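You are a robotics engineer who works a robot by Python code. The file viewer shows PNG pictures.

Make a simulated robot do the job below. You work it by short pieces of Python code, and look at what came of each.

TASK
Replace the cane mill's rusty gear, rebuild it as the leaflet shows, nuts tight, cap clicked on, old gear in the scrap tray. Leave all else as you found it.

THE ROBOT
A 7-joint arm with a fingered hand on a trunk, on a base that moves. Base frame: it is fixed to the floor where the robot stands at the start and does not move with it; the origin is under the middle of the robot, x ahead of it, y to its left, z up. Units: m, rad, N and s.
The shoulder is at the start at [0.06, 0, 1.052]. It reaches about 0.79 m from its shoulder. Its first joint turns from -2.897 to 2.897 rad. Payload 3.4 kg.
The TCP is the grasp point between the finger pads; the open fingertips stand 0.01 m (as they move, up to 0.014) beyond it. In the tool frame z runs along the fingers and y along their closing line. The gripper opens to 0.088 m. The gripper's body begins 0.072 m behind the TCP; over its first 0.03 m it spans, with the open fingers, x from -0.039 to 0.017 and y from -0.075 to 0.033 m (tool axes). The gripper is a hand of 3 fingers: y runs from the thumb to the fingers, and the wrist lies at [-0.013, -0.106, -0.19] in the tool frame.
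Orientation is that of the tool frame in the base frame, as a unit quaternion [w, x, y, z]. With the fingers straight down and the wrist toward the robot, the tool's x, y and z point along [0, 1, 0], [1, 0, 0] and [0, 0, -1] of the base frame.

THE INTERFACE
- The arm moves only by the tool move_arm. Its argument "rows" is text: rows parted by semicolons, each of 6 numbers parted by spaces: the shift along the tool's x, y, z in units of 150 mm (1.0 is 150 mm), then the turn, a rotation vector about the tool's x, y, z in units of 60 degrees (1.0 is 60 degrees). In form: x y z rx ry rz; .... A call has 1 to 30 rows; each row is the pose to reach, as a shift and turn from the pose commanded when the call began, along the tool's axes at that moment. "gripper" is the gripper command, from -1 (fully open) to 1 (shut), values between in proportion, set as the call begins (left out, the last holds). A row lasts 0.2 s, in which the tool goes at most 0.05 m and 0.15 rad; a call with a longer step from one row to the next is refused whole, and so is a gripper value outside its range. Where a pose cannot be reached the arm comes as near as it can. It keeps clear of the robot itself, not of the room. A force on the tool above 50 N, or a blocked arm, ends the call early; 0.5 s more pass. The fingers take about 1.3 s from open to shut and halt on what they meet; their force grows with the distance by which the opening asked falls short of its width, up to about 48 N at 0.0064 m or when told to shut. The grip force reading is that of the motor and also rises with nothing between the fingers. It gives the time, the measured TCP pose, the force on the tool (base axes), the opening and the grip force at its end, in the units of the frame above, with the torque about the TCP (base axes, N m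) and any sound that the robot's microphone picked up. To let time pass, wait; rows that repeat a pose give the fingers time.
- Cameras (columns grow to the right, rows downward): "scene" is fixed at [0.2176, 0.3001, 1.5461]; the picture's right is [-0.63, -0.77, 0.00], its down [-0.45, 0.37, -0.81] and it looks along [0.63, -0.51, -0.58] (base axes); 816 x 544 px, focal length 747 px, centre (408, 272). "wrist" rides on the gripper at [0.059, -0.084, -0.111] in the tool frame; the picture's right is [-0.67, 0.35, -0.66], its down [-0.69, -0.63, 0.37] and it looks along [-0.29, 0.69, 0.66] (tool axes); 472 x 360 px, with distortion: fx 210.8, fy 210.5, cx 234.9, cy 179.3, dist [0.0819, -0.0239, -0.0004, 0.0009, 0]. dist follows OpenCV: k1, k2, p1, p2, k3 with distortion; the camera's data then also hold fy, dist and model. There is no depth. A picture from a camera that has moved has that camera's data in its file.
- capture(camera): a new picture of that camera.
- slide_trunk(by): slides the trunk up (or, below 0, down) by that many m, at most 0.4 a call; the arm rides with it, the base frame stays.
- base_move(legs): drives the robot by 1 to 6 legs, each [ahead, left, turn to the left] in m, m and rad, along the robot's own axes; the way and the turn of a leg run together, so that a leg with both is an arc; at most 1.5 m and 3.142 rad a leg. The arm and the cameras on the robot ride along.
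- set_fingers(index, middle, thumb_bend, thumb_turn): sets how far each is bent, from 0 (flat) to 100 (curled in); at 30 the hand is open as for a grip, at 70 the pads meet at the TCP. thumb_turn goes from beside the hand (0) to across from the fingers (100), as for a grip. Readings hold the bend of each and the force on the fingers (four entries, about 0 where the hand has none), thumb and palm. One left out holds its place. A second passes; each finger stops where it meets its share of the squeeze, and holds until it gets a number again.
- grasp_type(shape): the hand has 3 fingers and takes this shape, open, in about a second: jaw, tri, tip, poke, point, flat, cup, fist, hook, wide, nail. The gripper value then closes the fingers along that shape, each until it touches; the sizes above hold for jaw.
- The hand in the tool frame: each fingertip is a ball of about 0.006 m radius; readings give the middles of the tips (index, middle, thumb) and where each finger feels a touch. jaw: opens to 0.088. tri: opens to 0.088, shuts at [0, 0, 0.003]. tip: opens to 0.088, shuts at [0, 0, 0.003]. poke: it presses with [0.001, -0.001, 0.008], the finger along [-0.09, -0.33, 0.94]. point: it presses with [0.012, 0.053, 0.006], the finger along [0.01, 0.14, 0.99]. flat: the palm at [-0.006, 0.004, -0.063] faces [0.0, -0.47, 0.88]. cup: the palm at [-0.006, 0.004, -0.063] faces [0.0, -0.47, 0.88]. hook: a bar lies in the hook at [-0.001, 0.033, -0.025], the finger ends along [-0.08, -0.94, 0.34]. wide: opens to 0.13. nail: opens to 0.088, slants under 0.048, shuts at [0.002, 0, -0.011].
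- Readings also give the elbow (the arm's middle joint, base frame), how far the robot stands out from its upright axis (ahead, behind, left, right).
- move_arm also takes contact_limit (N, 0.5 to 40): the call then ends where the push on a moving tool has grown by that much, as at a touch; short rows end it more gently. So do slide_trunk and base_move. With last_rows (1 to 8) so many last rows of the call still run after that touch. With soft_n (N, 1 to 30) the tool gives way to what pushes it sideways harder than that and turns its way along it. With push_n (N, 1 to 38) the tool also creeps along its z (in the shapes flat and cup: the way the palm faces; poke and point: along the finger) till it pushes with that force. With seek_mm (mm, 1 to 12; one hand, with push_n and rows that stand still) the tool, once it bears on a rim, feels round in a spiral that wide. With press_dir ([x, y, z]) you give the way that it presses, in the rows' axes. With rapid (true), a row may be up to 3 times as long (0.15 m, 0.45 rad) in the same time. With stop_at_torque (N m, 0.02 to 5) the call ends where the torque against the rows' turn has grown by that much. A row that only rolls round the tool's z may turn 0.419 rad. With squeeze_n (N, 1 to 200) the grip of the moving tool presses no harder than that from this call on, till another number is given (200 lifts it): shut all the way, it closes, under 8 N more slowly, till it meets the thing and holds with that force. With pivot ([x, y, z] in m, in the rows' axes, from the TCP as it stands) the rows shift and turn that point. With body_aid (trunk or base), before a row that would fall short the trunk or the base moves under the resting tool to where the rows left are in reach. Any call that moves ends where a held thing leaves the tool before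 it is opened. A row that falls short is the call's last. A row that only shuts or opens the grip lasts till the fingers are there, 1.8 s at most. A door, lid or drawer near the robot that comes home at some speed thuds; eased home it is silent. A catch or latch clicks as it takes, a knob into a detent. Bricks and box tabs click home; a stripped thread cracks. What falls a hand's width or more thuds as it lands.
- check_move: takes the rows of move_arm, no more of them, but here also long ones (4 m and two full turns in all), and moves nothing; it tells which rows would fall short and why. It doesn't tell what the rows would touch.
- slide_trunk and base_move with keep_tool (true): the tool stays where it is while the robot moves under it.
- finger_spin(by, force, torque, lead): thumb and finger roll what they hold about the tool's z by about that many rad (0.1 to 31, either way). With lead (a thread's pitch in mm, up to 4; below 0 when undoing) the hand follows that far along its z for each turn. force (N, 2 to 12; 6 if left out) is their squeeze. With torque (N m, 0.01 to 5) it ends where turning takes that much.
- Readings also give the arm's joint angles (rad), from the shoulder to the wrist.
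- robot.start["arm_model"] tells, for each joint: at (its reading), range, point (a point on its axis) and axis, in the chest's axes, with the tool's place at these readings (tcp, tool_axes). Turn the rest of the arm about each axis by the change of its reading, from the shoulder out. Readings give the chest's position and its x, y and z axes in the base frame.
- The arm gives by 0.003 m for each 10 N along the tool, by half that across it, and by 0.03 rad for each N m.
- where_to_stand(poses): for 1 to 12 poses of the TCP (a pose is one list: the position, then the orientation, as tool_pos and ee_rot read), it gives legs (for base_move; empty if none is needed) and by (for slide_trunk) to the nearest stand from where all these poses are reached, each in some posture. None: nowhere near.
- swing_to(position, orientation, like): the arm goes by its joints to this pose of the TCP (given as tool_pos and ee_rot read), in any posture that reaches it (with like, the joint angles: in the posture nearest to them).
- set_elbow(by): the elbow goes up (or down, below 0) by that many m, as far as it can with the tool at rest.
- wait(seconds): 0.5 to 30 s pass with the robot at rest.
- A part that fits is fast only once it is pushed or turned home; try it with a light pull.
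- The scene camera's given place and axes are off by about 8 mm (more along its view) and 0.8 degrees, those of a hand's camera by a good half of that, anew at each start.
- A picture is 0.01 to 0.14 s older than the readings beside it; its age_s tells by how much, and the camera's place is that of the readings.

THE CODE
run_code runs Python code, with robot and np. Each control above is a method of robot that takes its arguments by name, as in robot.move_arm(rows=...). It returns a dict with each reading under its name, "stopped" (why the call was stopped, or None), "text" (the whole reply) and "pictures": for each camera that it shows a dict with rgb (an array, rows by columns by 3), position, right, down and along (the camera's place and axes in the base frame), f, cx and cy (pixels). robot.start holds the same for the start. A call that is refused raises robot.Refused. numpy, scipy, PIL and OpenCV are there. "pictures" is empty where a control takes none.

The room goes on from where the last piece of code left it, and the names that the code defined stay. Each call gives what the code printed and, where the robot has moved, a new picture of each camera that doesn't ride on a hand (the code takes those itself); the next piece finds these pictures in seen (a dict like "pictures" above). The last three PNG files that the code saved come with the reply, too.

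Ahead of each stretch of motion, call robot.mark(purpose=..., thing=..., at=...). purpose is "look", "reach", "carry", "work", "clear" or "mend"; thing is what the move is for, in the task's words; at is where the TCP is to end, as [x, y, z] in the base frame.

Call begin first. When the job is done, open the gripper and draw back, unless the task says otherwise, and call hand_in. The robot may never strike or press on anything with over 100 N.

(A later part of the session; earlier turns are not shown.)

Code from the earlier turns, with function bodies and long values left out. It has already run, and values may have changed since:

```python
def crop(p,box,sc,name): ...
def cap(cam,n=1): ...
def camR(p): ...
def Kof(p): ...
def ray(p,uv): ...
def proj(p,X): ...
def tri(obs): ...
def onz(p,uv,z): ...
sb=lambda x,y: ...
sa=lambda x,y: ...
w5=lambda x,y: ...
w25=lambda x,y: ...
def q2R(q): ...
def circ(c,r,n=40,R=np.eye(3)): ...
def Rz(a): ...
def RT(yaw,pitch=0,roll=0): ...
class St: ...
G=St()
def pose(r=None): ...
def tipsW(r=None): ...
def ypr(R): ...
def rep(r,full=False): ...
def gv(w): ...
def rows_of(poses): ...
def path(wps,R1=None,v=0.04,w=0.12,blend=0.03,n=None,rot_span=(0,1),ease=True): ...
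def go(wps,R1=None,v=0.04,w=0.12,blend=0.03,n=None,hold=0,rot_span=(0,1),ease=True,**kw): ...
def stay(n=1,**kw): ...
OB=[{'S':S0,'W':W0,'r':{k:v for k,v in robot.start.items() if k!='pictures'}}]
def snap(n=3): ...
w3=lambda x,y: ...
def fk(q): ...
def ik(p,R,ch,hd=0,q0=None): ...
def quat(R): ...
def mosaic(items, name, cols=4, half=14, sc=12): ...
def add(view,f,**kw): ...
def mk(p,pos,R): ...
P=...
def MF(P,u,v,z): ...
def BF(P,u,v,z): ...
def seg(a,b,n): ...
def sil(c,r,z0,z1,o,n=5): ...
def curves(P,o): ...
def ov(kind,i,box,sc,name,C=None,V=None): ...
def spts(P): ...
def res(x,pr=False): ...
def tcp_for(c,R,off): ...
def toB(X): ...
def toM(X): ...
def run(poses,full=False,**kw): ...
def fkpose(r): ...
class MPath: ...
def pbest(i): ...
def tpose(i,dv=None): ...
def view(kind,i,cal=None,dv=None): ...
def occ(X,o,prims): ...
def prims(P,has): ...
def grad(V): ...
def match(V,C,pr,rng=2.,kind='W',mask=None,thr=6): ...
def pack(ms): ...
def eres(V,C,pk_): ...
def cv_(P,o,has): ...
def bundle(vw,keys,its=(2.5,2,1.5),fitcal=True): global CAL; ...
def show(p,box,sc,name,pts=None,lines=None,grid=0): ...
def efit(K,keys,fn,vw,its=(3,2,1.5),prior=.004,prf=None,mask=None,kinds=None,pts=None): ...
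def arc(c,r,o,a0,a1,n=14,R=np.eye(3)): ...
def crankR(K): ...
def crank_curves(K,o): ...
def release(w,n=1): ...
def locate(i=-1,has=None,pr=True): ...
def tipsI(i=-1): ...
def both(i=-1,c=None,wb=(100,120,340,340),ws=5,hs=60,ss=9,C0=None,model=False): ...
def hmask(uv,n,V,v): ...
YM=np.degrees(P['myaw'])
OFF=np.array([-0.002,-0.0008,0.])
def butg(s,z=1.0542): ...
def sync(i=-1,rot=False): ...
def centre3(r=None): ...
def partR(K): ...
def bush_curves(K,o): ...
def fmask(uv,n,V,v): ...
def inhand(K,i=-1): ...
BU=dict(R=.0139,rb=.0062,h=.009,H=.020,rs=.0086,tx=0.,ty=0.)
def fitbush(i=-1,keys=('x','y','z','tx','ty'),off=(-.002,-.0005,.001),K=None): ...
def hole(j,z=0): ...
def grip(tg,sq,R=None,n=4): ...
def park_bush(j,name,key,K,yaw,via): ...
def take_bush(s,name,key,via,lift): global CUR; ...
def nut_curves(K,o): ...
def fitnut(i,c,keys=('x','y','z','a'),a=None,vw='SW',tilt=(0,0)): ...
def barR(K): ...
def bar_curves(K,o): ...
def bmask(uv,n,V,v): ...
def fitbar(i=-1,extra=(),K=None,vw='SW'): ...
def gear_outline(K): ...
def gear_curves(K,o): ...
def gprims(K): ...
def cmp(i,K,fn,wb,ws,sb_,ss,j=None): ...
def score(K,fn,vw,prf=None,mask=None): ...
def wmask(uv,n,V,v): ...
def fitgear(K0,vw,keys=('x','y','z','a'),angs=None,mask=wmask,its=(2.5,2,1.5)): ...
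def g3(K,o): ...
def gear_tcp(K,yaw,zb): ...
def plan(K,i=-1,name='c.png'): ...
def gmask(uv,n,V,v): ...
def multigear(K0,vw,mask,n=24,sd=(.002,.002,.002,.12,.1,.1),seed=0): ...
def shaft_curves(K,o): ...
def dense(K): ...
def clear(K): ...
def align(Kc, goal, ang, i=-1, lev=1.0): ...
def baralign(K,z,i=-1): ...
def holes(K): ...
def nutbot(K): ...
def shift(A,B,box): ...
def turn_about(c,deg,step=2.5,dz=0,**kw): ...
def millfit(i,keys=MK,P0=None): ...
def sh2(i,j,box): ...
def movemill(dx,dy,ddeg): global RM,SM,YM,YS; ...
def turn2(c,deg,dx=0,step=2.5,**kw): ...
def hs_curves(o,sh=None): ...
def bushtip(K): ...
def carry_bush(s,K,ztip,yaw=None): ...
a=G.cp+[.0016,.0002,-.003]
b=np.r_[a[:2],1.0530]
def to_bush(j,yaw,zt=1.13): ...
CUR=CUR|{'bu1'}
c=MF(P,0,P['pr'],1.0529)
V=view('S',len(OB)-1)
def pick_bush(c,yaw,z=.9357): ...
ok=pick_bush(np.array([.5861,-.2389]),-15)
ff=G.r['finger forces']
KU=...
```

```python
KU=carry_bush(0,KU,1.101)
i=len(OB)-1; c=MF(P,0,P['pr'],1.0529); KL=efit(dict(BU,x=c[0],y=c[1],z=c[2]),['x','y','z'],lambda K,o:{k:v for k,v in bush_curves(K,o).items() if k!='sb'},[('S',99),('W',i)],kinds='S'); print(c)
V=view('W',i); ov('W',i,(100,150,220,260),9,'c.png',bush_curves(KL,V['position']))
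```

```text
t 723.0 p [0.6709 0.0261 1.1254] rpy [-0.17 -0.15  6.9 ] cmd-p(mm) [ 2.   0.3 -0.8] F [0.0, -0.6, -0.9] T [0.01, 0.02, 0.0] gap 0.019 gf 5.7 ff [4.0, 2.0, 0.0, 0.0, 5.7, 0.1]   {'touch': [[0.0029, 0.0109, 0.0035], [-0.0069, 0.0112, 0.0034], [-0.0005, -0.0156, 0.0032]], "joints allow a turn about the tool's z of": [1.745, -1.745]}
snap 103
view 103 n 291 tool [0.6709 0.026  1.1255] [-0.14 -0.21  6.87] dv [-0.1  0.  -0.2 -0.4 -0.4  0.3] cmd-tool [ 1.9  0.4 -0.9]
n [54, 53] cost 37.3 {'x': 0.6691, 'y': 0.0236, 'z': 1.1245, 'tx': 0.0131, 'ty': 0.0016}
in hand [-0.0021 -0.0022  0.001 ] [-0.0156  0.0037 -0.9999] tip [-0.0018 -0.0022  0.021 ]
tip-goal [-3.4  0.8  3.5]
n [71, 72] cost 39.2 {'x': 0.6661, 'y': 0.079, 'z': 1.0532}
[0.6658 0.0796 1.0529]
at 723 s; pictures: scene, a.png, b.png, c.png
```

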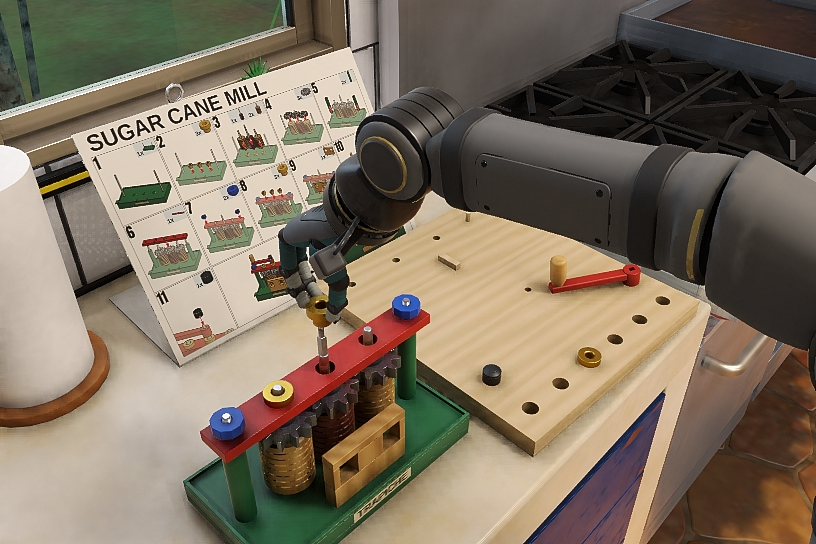

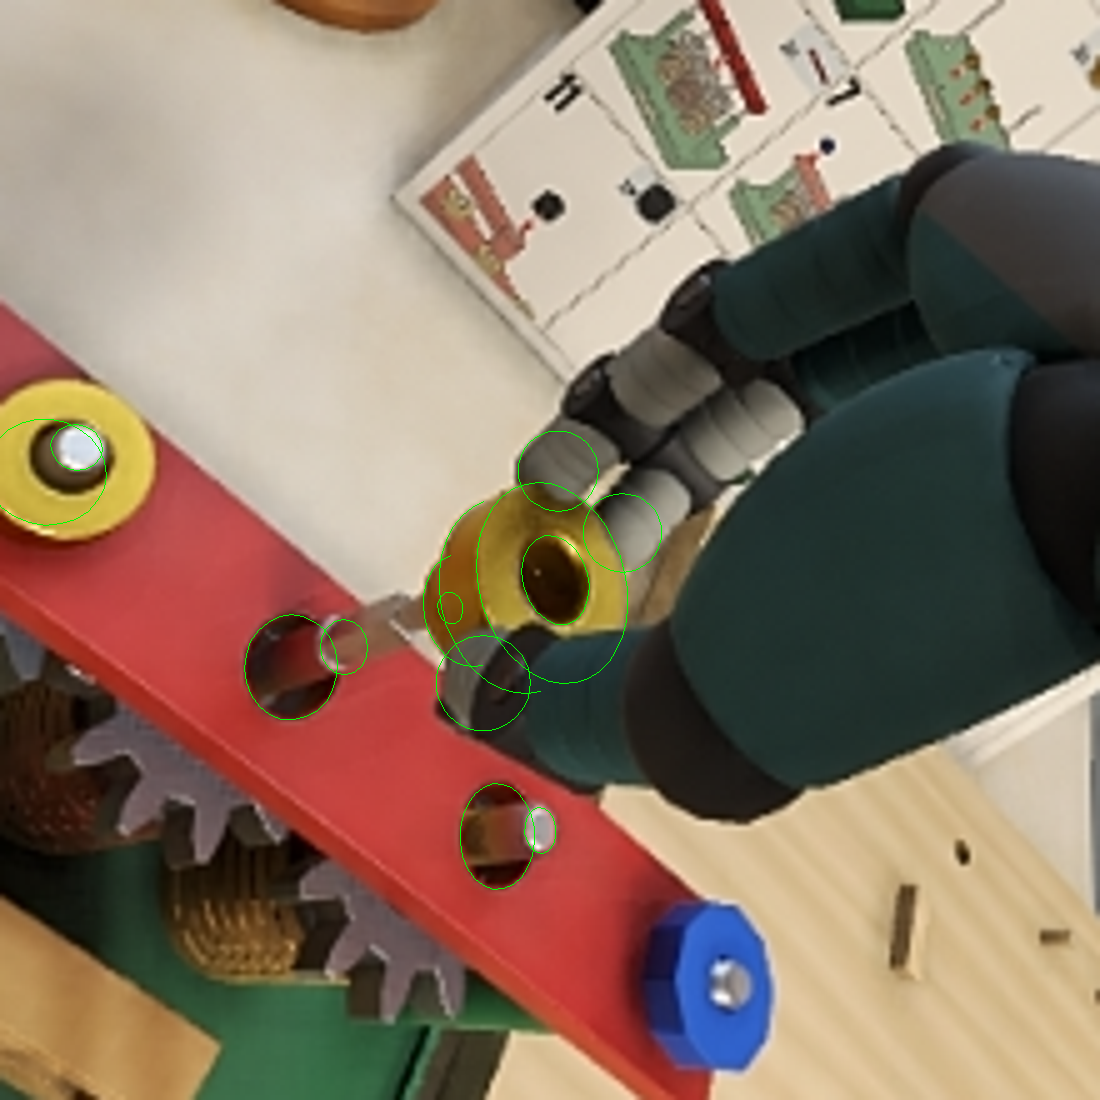

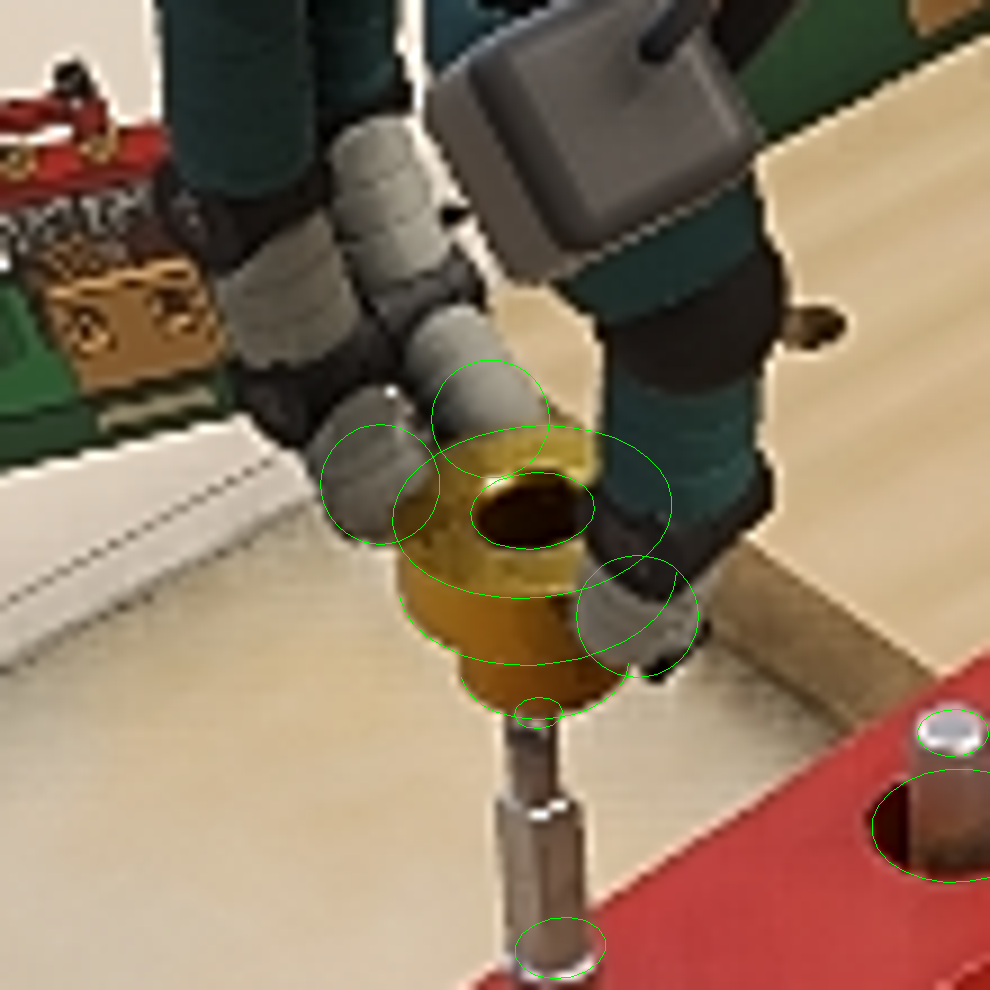

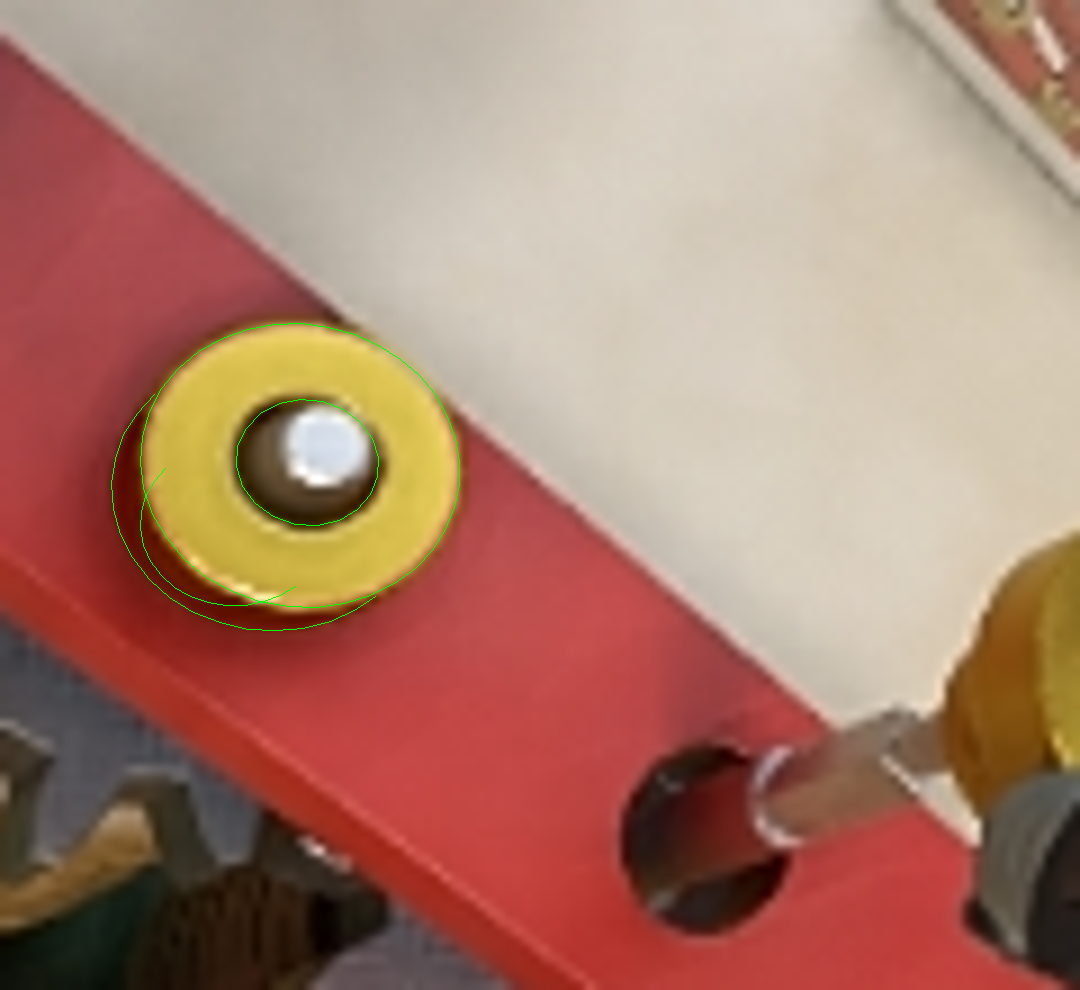

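```python
a=G.cp+[.0027,.0002,-.005]; b=np.r_[a[:2],1.0525]
go([a,b],v=0.004,blend=.001,ease=False,contact_limit=2.5)
snap(); locate(); KU=fitbush(off=(-.003,-.001,.0025))
both(C0=lambda o:{**bush_curves(KU,o)},wb=(120,110,340,330),ws=5,hs=55,ss=9)
```

```text
t 727.7 p [0.6753 0.0265 1.0545] rpy [-0.18 -0.31  6.9 ] cmd-p(mm) [0.3 0.1 0. ] F [-0.3, 0.3, 0.9] T [-0.02, -0.01, 0.0] gap 0.0178 gf 5.7 ff [4.2, 2.8, 0.0, 0.1, 6.0, 0.0] STOP stopped in row 19: the force on the tool changed by as much as was asked; the commanded pose now lies on the row's line, as far along as the tool got {'touch': [[0.0031, 0.0113, 0.0039], [-0.0071, 0.0108, 0.0035], [-0.0005, -0.0148, 0.003]], "joints allow a turn about the tool's z of": [2.094, -2.094], 'stopped in row 19': "the force on the tool changed by as much as was asked; the commanded pose now lies on the row's line, as far along as the tool got"}
snap 104
view 104 n 274 tool [0.674  0.0263 1.0551] [-0.12 -0.28  6.87] dv [-1.1 -0.5 -0.5 -0.3 -0.1 -0.1] cmd-tool [ 1.6  0.3 -0.6]
n [30, 50] cost 17.0 {'x': 0.6724, 'y': 0.0237, 'z': 1.0531, 'tx': -0.0005, 'ty': 0.0082}
in hand [-0.0024 -0.0019  0.002 ] [-0.0025  0.0132 -0.9999] tip [-0.0024 -0.0022  0.022 ]
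at 728 s; pictures: scene, a.png, b.png
```

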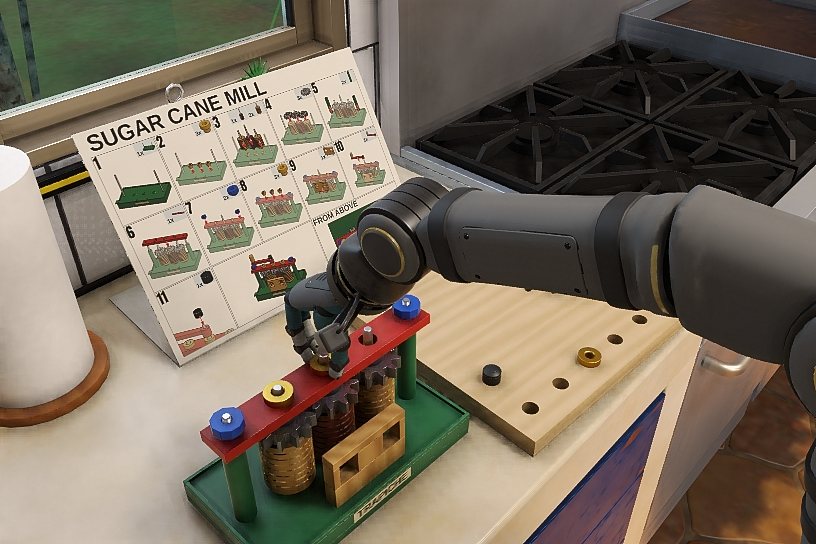

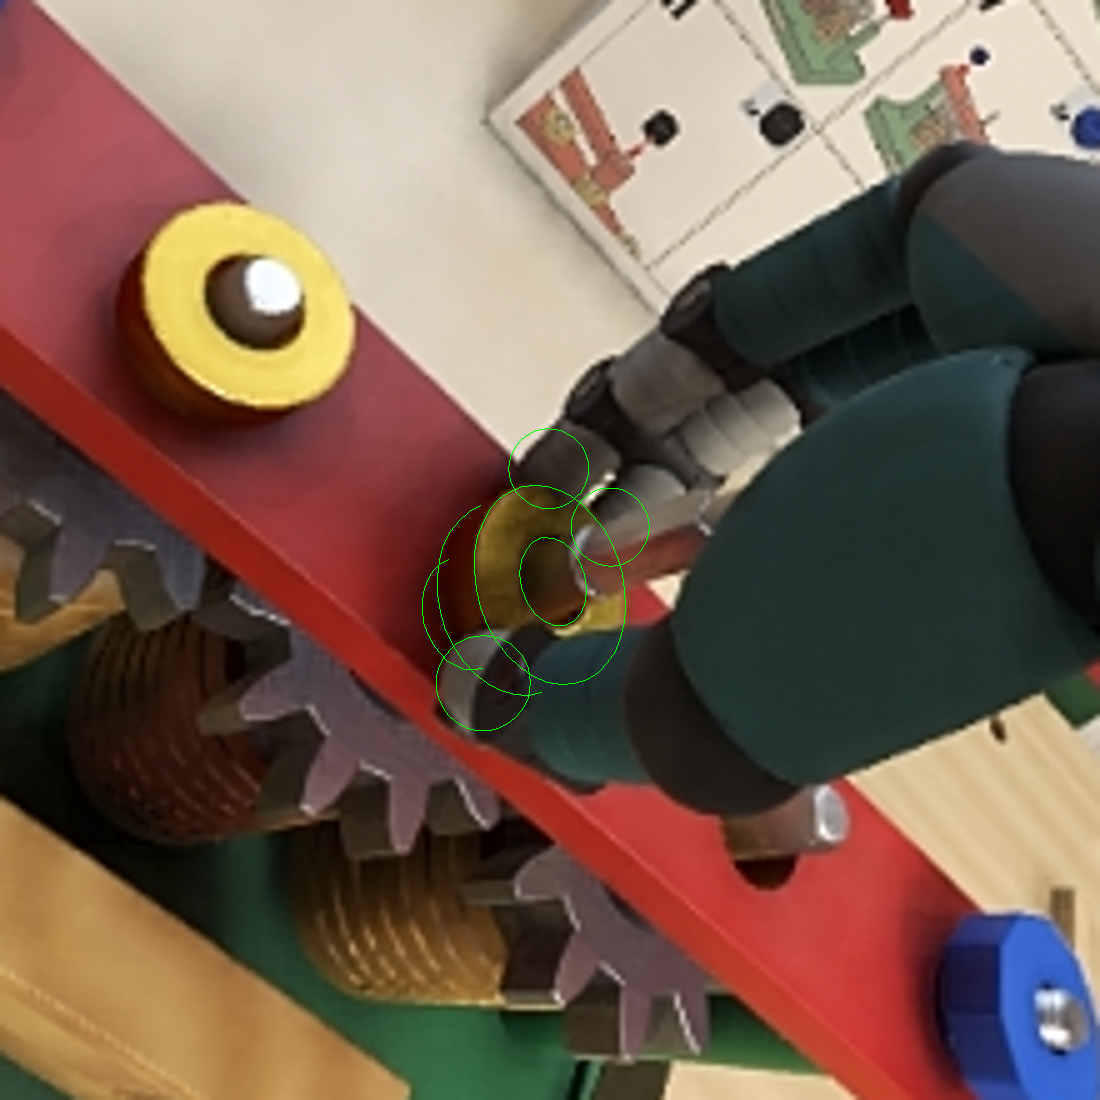

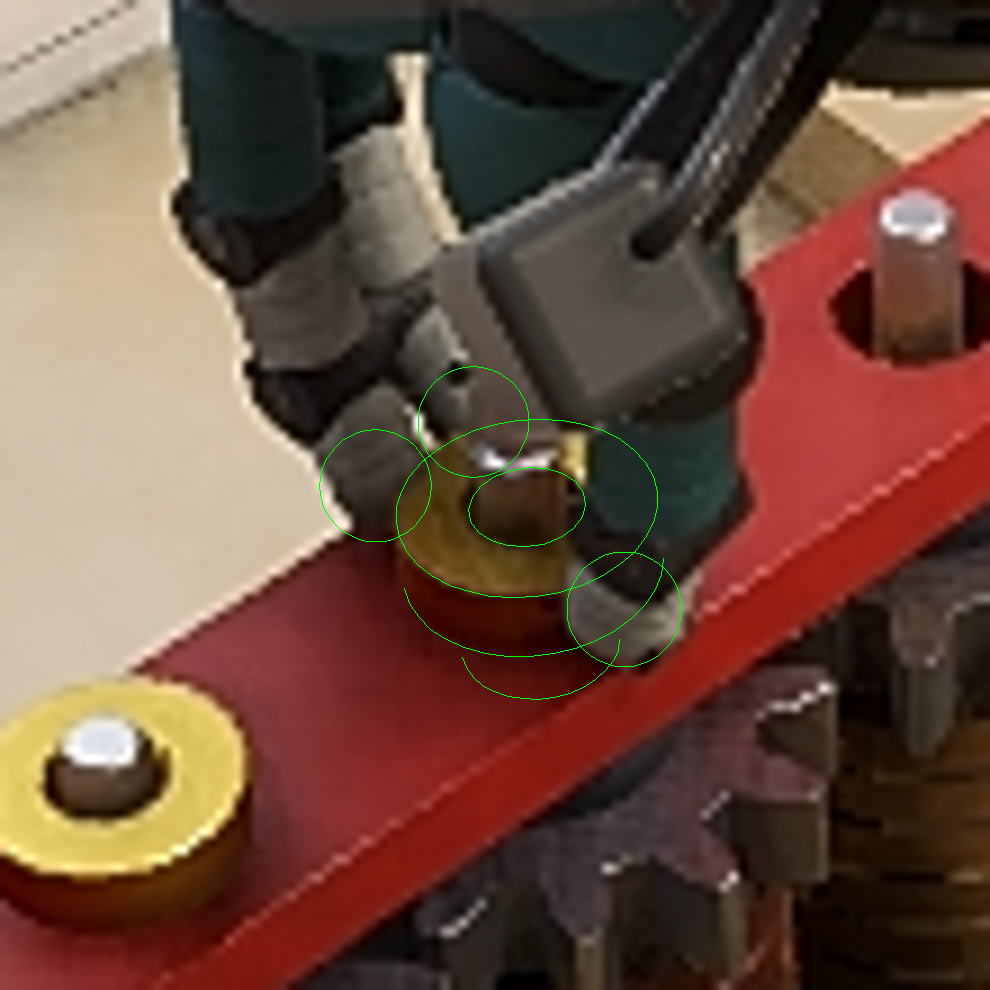

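```python
robot.mark(purpose='clear',thing='bushing',at=list(G.cp+[0,0,.08]))
release(0.044); CUR=CUR|{'bu0'}
KU=to_bush(2,-25,zt=1.14)
```

```text
t 729.0 p [0.6755 0.0264 1.0541] rpy [-0.17 -0.15  6.9 ] cmd-p(mm) [0.1 0.2 0.4] F [0.8, 0.7, -0.1] T [-0.01, 0.02, 0.01] gap 0.042 gf 0.0 ff [0.0, 0.1, 0.0, 0.1, 0.1, 0.1]   {'mean force': [-0.15, -0.09, 0.51], "joints allow a turn about the tool's z of": [2.094, -2.094]}
t 732.6 p [ 0.5939 -0.2937  0.9652] rpy [  0.29  -0.19 -24.75] cmd-p(mm) [-2.2  1.4  0.4] F [-0.5, -0.3, -0.2] T [0.02, -0.04, 0.02] gap 0.0428 gf 0.0 ff [0.1, 0.1, 0.0, 0.1, 0.0, 0.0]   {"joints allow a turn about the tool's z of": [0.0, -2.967]}
snap 105
view 105 n 107 tool [ 0.5923 -0.2926  0.9646] [  0.24  -0.07 -24.77] dv [-1.   0.6 -0.7  0.2  1.3  0.9] cmd-tool [-0.6  0.3  1. ]
n [69, 70] cost 43.8 {'x': 0.5905, 'y': -0.2942}
in hand [-0.0024 -0.001   0.0311] [ 0.0042  0.0012 -1.    ] tip [-0.0025 -0.001   0.0511]
[ 0.5901 -0.2938  0.9335]
at 733 s; pictures: scene, a.png, b.png
```

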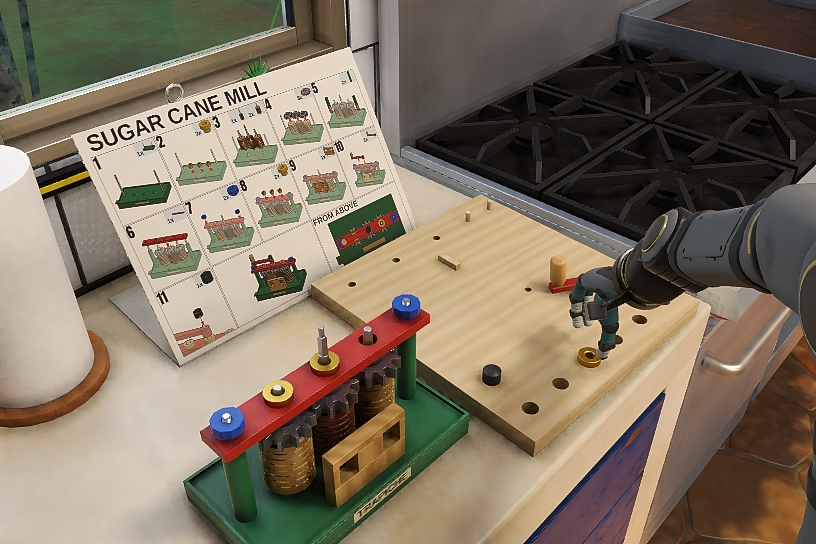

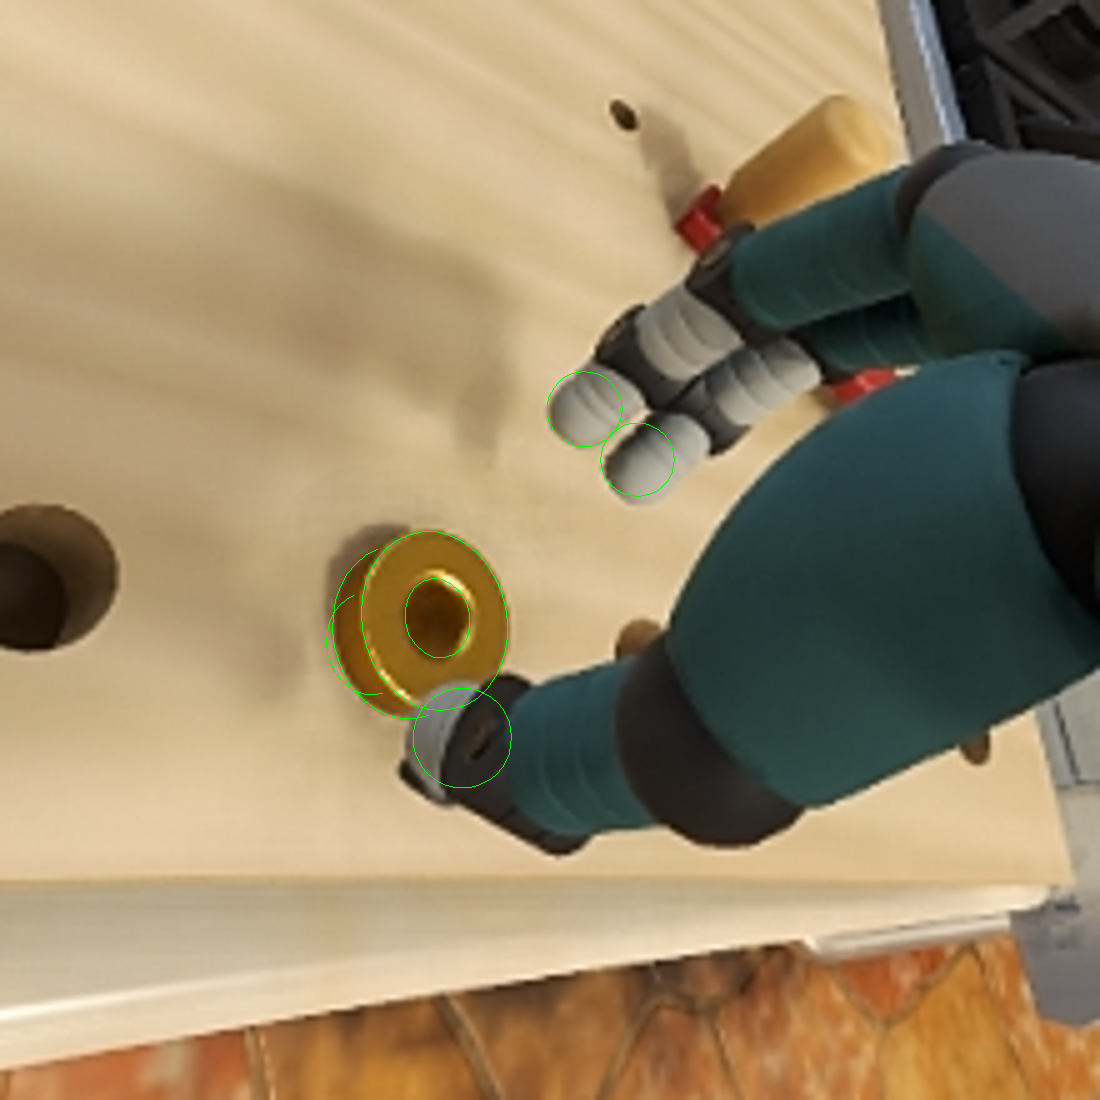

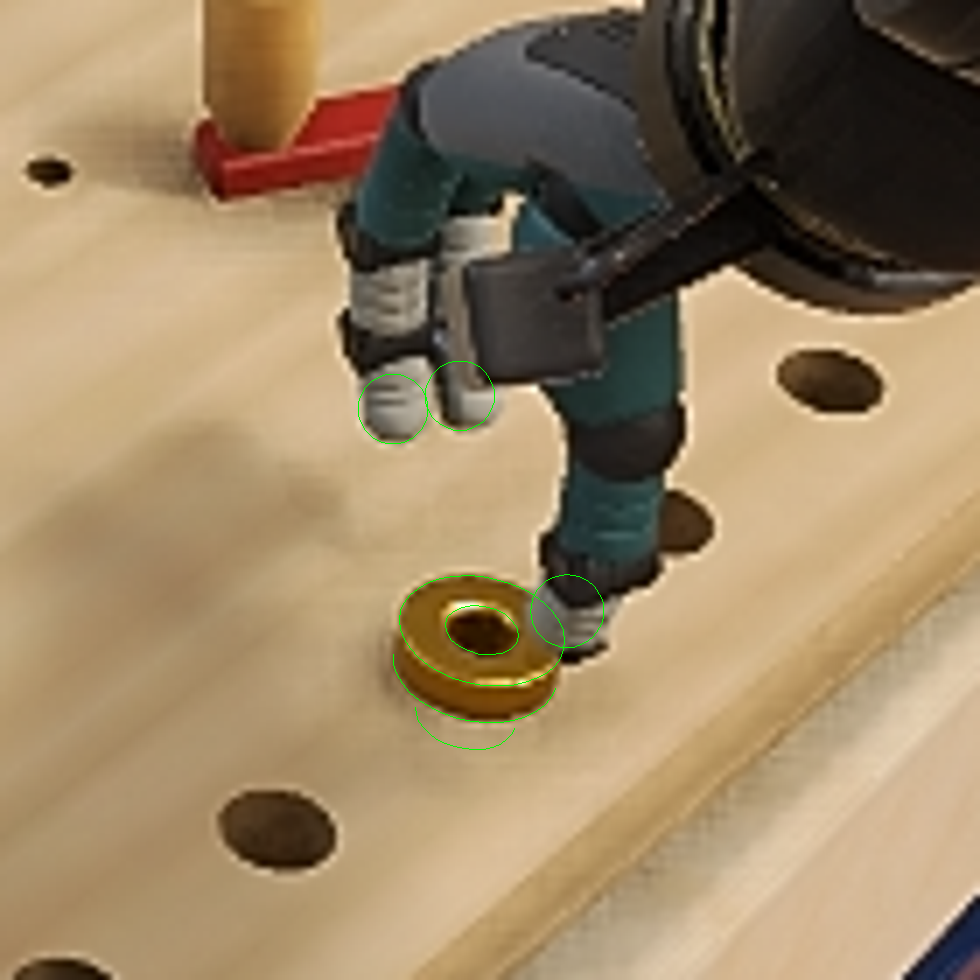

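```python
ok=pick_bush(np.array([.5903,-.2941]),-25)
KU=fitbush(K=KU,keys=('x','y'))
ff=G.r['finger forces']
if ok and min(ff[0],ff[1])>1 and ff[4]>3.5:
    robot.mark(purpose='carry',thing='bushing',at=list(butg(-1,1.055)))
    go(G.cp+[0,0,.022],v=0.006,contact_limit=5); snap(); locate(); KU=fitbush(off=(-.0025,-.0015,.0025))
    a,b=inhand(KU); ff=G.r['finger forces']
    if b[2]<-.997 and a[2]<.0045 and ff[4]>3:
        p,R=tpose(-1); c=p+R@np.array([-.0025,-.0018,.0022]); KU=dict(BU,x=c[0],y=c[1],z=c[2])
        def carry_bush(s,K,ztip,zt=1.135):
            a,b=inhand(K); tipo=a-b*K['H']; Rb=RT(YM); tg=tcp_for(MF(P,0,s*P['pr'],ztip),Rb,tipo)
            go([np.r_[G.cp[:2],zt],np.r_[tg[:2],zt],tg],Rb,v=0.035,blend=[0.09,0.025],rot_span=(.2,.85))
            snap(); locate(); K=fitbush(off=a); print('tip-goal',((bushtip(K)-MF(P,0,s*P['pr'],ztip))*1000).round(1))
            K2=fitbush(off=a,keys=('x','y')); print('tip-goal (z fixed)',((bushtip(K2)-MF(P,0,s*P['pr'],ztip))*1000).round(1))
            both(C0=lambda o:{**bush_curves(K,o),**hs_curves(o)},wb=(120,110,340,330),ws=5,hs=55,ss=9); return K
        KU=carry_bush(-1,KU,1.0635,zt=1.115)
    else: both(C0=lambda o:bush_curves(KU,o),wb=(140,130,340,330),ws=5,hs=50,ss=9)
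else: both(C0=lambda o:bush_curves(KU,o),wb=(140,130,340,330),ws=5,hs=50,ss=9)
```

```text
view 105 n 108 tool [ 0.5923 -0.2925  0.9646] [  0.24  -0.07 -24.77] dv [-1.   0.6 -0.7  0.2  1.3  0.9] cmd-tool [-0.6  0.3  1. ]
t 734.1 p [ 0.5895 -0.2937  0.9381] rpy [  0.29  -0.19 -24.75] cmd-p(mm) [ 2.8  1.1 -1.2] F [0.2, -0.7, 0.2] T [0.0, -0.03, 0.02] gap 0.0389 gf 0.0 ff [0.0, 0.1, 0.1, 0.0, 0.1, 0.0]   {"joints allow a turn about the tool's z of": [0.0, -2.967]}
snap 106
view 106 n 93 tool [ 0.5913 -0.2926  0.9374] [  0.26  -0.09 -24.73] dv [ 0.7  1.  -0.4  0.4  1.4  0.1] cmd-tool [ 1.  -0.  -0.5]
t 735.6 p [ 0.5919 -0.2939  0.9356] rpy [  0.25  -0.03 -24.75] cmd-p(mm) [0.4 1.3 0.1] F [-1.4, 0.6, 2.3] T [0.02, -0.01, 0.03] gap 0.0206 gf 7.9 ff [5.2, 3.3, 0.0, 0.0, 9.4, 0.0]   {'mean force': [-0.41, 0.42, 1.72], 'touch': [[0.004, 0.0133, 0.0038], [-0.0067, 0.0129, 0.0029], [0.0012, -0.0138, 0.0035]], "joints allow a turn about the tool's z of": [0.0, -2.967]}
True
snap 107
view 107 n 95 tool [ 0.5924 -0.2923  0.9355] [  0.23  -0.05 -24.68] dv [ 0.   1.2 -0.4  0.2  0.5  0.5] cmd-tool [-0.  -0.3  0.2]
n [30, 47] cost 28.8 {'x': 0.5908, 'y': -0.2951}
in hand [-0.0032 -0.0003  0.002 ] [ 0.004   0.0008 -1.    ] tip [-0.0033 -0.0003  0.022 ]
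t 737.0 p [ 0.5926 -0.2934  0.9589] rpy [  0.25  -0.03 -24.91] cmd-p(mm) [-0.3  0.8 -1.2] F [-0.1, 0.1, 0.5] T [-0.01, 0.03, 0.0] gap 0.0203 gf 7.8 ff [4.7, 3.9, 0.0, 0.1, 8.1, 0.0]   {'touch': [[0.0025, 0.0121, 0.0029], [-0.0083, 0.0134, 0.0035], [0.0008, -0.0143, 0.0025]], "joints allow a turn about the tool's z of": [0.0, -2.793]}
snap 108
view 108 n 114 tool [ 0.5928 -0.293   0.9578] [  0.29  -0.07 -24.78] dv [ 0.3  0.8 -0.8  0.   0.7  0.9] cmd-tool [-0.5  0.4 -0.1]
n [44, 52] cost 32.7 {'x': 0.5919, 'y': -0.2974, 'z': 0.954, 'tx': 0.0438, 'ty': -0.0085}
in hand [-0.0044  0.001   0.0039] [-0.0383  0.0119 -0.9992] tip [-0.0037  0.0007  0.0238]
t 740.8 p [ 0.6803 -0.0304  1.0866] rpy [ 0.07 -0.25  6.89] cmd-p(mm) [ 0.3 -0.2 -0.9] F [0.4, -0.2, -0.2] T [0.0, 0.0, 0.04] gap 0.0198 gf 7.5 ff [4.9, 3.8, 0.0, 0.1, 8.2, 0.0]   {'touch': [[0.0024, 0.0118, 0.003], [-0.008, 0.0135, 0.0031], [-0.0012, -0.0142, 0.0036]], "joints allow a turn about the tool's z of": [2.094, -1.92]}
snap 109
view 109 n 217 tool [ 0.6785 -0.0303  1.0861] [ 0.02 -0.24  6.89] dv [-1.2  0.1 -0.1 -0.9  0.2  0.1] cmd-tool [ 2.1 -0.3 -0.4]
n [58, 49] cost 37.3 {'x': 0.6783, 'y': -0.0335, 'z': 1.0849, 'tx': 0.0114, 'ty': 0.0253}
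in hand [-0.0031 -0.0006  0.0011] [-0.0141  0.0279 -0.9995] tip [-0.0028 -0.0012  0.0211]
tip-goal [-1.3  0.1  1.5]
n [60, 50] cost 44.0 {'x': 0.6791, 'y': -0.034}
in hand [-0.0037  0.0002  0.0022] [ 0.0003  0.0042 -1.    ] tip [-0.0037  0.0001  0.0222]
tip-goal (z fixed) [ 0.  -0.6  0.3]
at 741 s; pictures: scene, a.png, b.png
```

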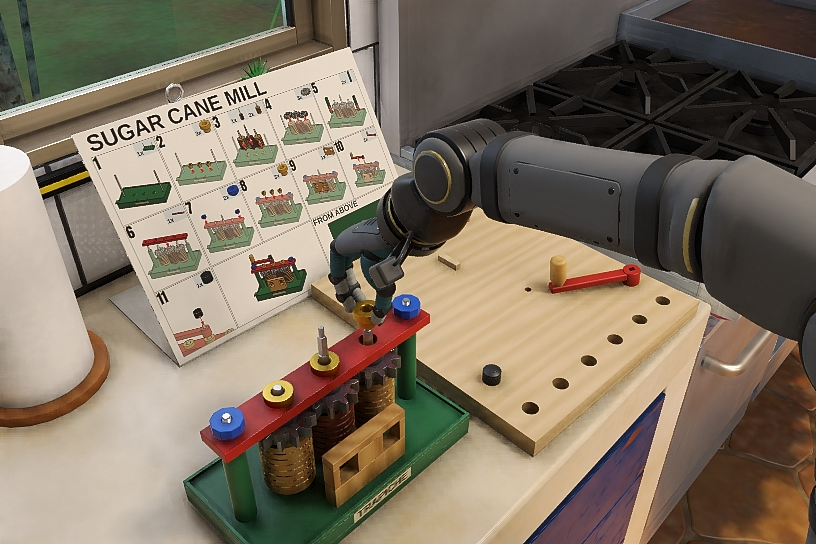

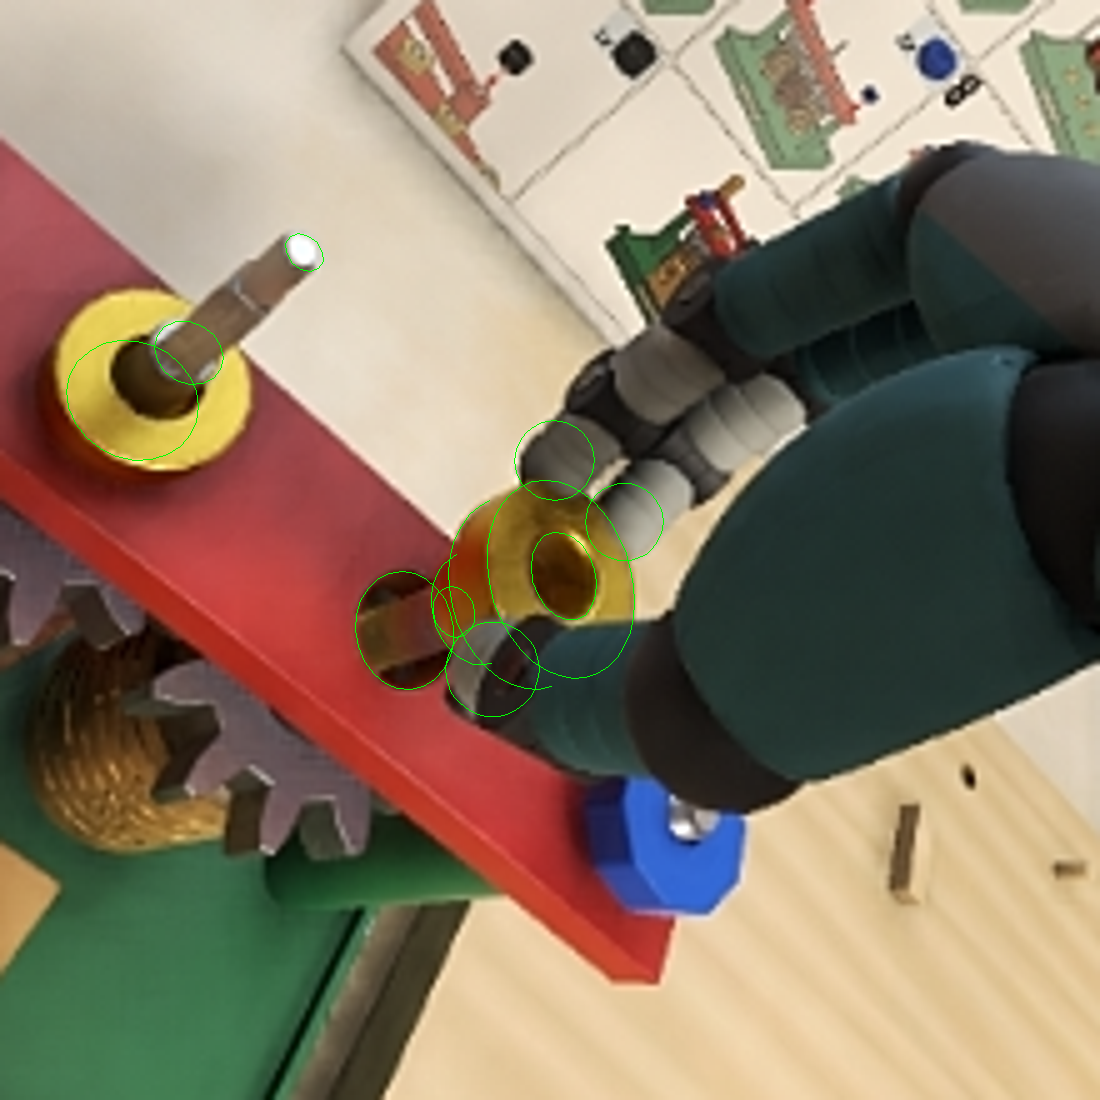

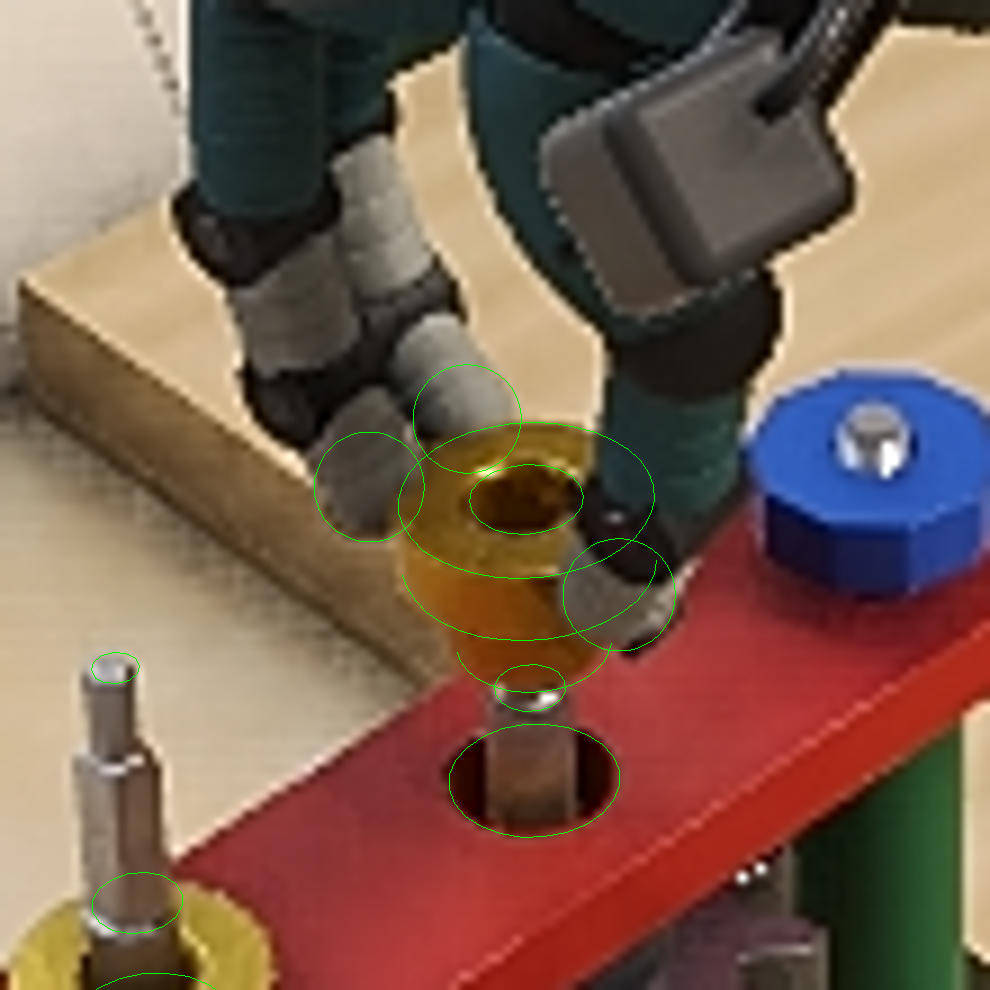

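```python
a=G.cp+[.0007,.0003,-.003]; b=np.r_[a[:2],1.0525]
go([a,b],v=0.003,blend=.0005,ease=False,contact_limit=2.5)
snap(); locate(); KU=fitbush(off=(-.003,-.0005,.002))
both(C0=lambda o:{**bush_curves(KU,o)},wb=(100,100,340,330),ws=5,hs=55,ss=9)
```

```text
t 744.0 p [ 0.6816 -0.0299  1.0548] rpy [-0.01 -0.16  6.89] cmd-p(mm) [-0.3 -0.4  0. ] F [-0.5, -0.3, 0.4] T [0.0, 0.01, 0.02] gap 0.0193 gf 6.8 ff [4.5, 3.1, 0.0, 0.1, 7.7, 0.0] STOP stopped in row 12: the force on the tool changed by as much as was asked; the commanded pose now lies on the row's line, as far along as the tool got {'touch': [[0.0032, 0.0112, 0.0028], [-0.0082, 0.0117, 0.0028], [0.0008, -0.0139, 0.0025]], "joints allow a turn about the tool's z of": [2.269, -1.92], 'stopped in row 12': "the force on the tool changed by as much as was asked; the commanded pose now lies on the row's line, as far along as the tool got"}
snap 110
view 110 n 210 tool [ 0.6806 -0.0302  1.0547] [-0.06 -0.17  6.89] dv [-0.8 -0.1  0.1 -1.2  0.  -0. ] cmd-tool [ 0.7 -0.1  0.1]
n [45, 40] cost 25.6 {'x': 0.6789, 'y': -0.033, 'z': 1.054, 'tx': -0.0435, 'ty': 0.0768}
in hand [-0.0026 -0.0021  0.0006] [ 0.0329  0.0843 -0.9959] tip [-0.0032 -0.0038  0.0205]
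at 744 s; pictures: scene, a.png, b.png
```

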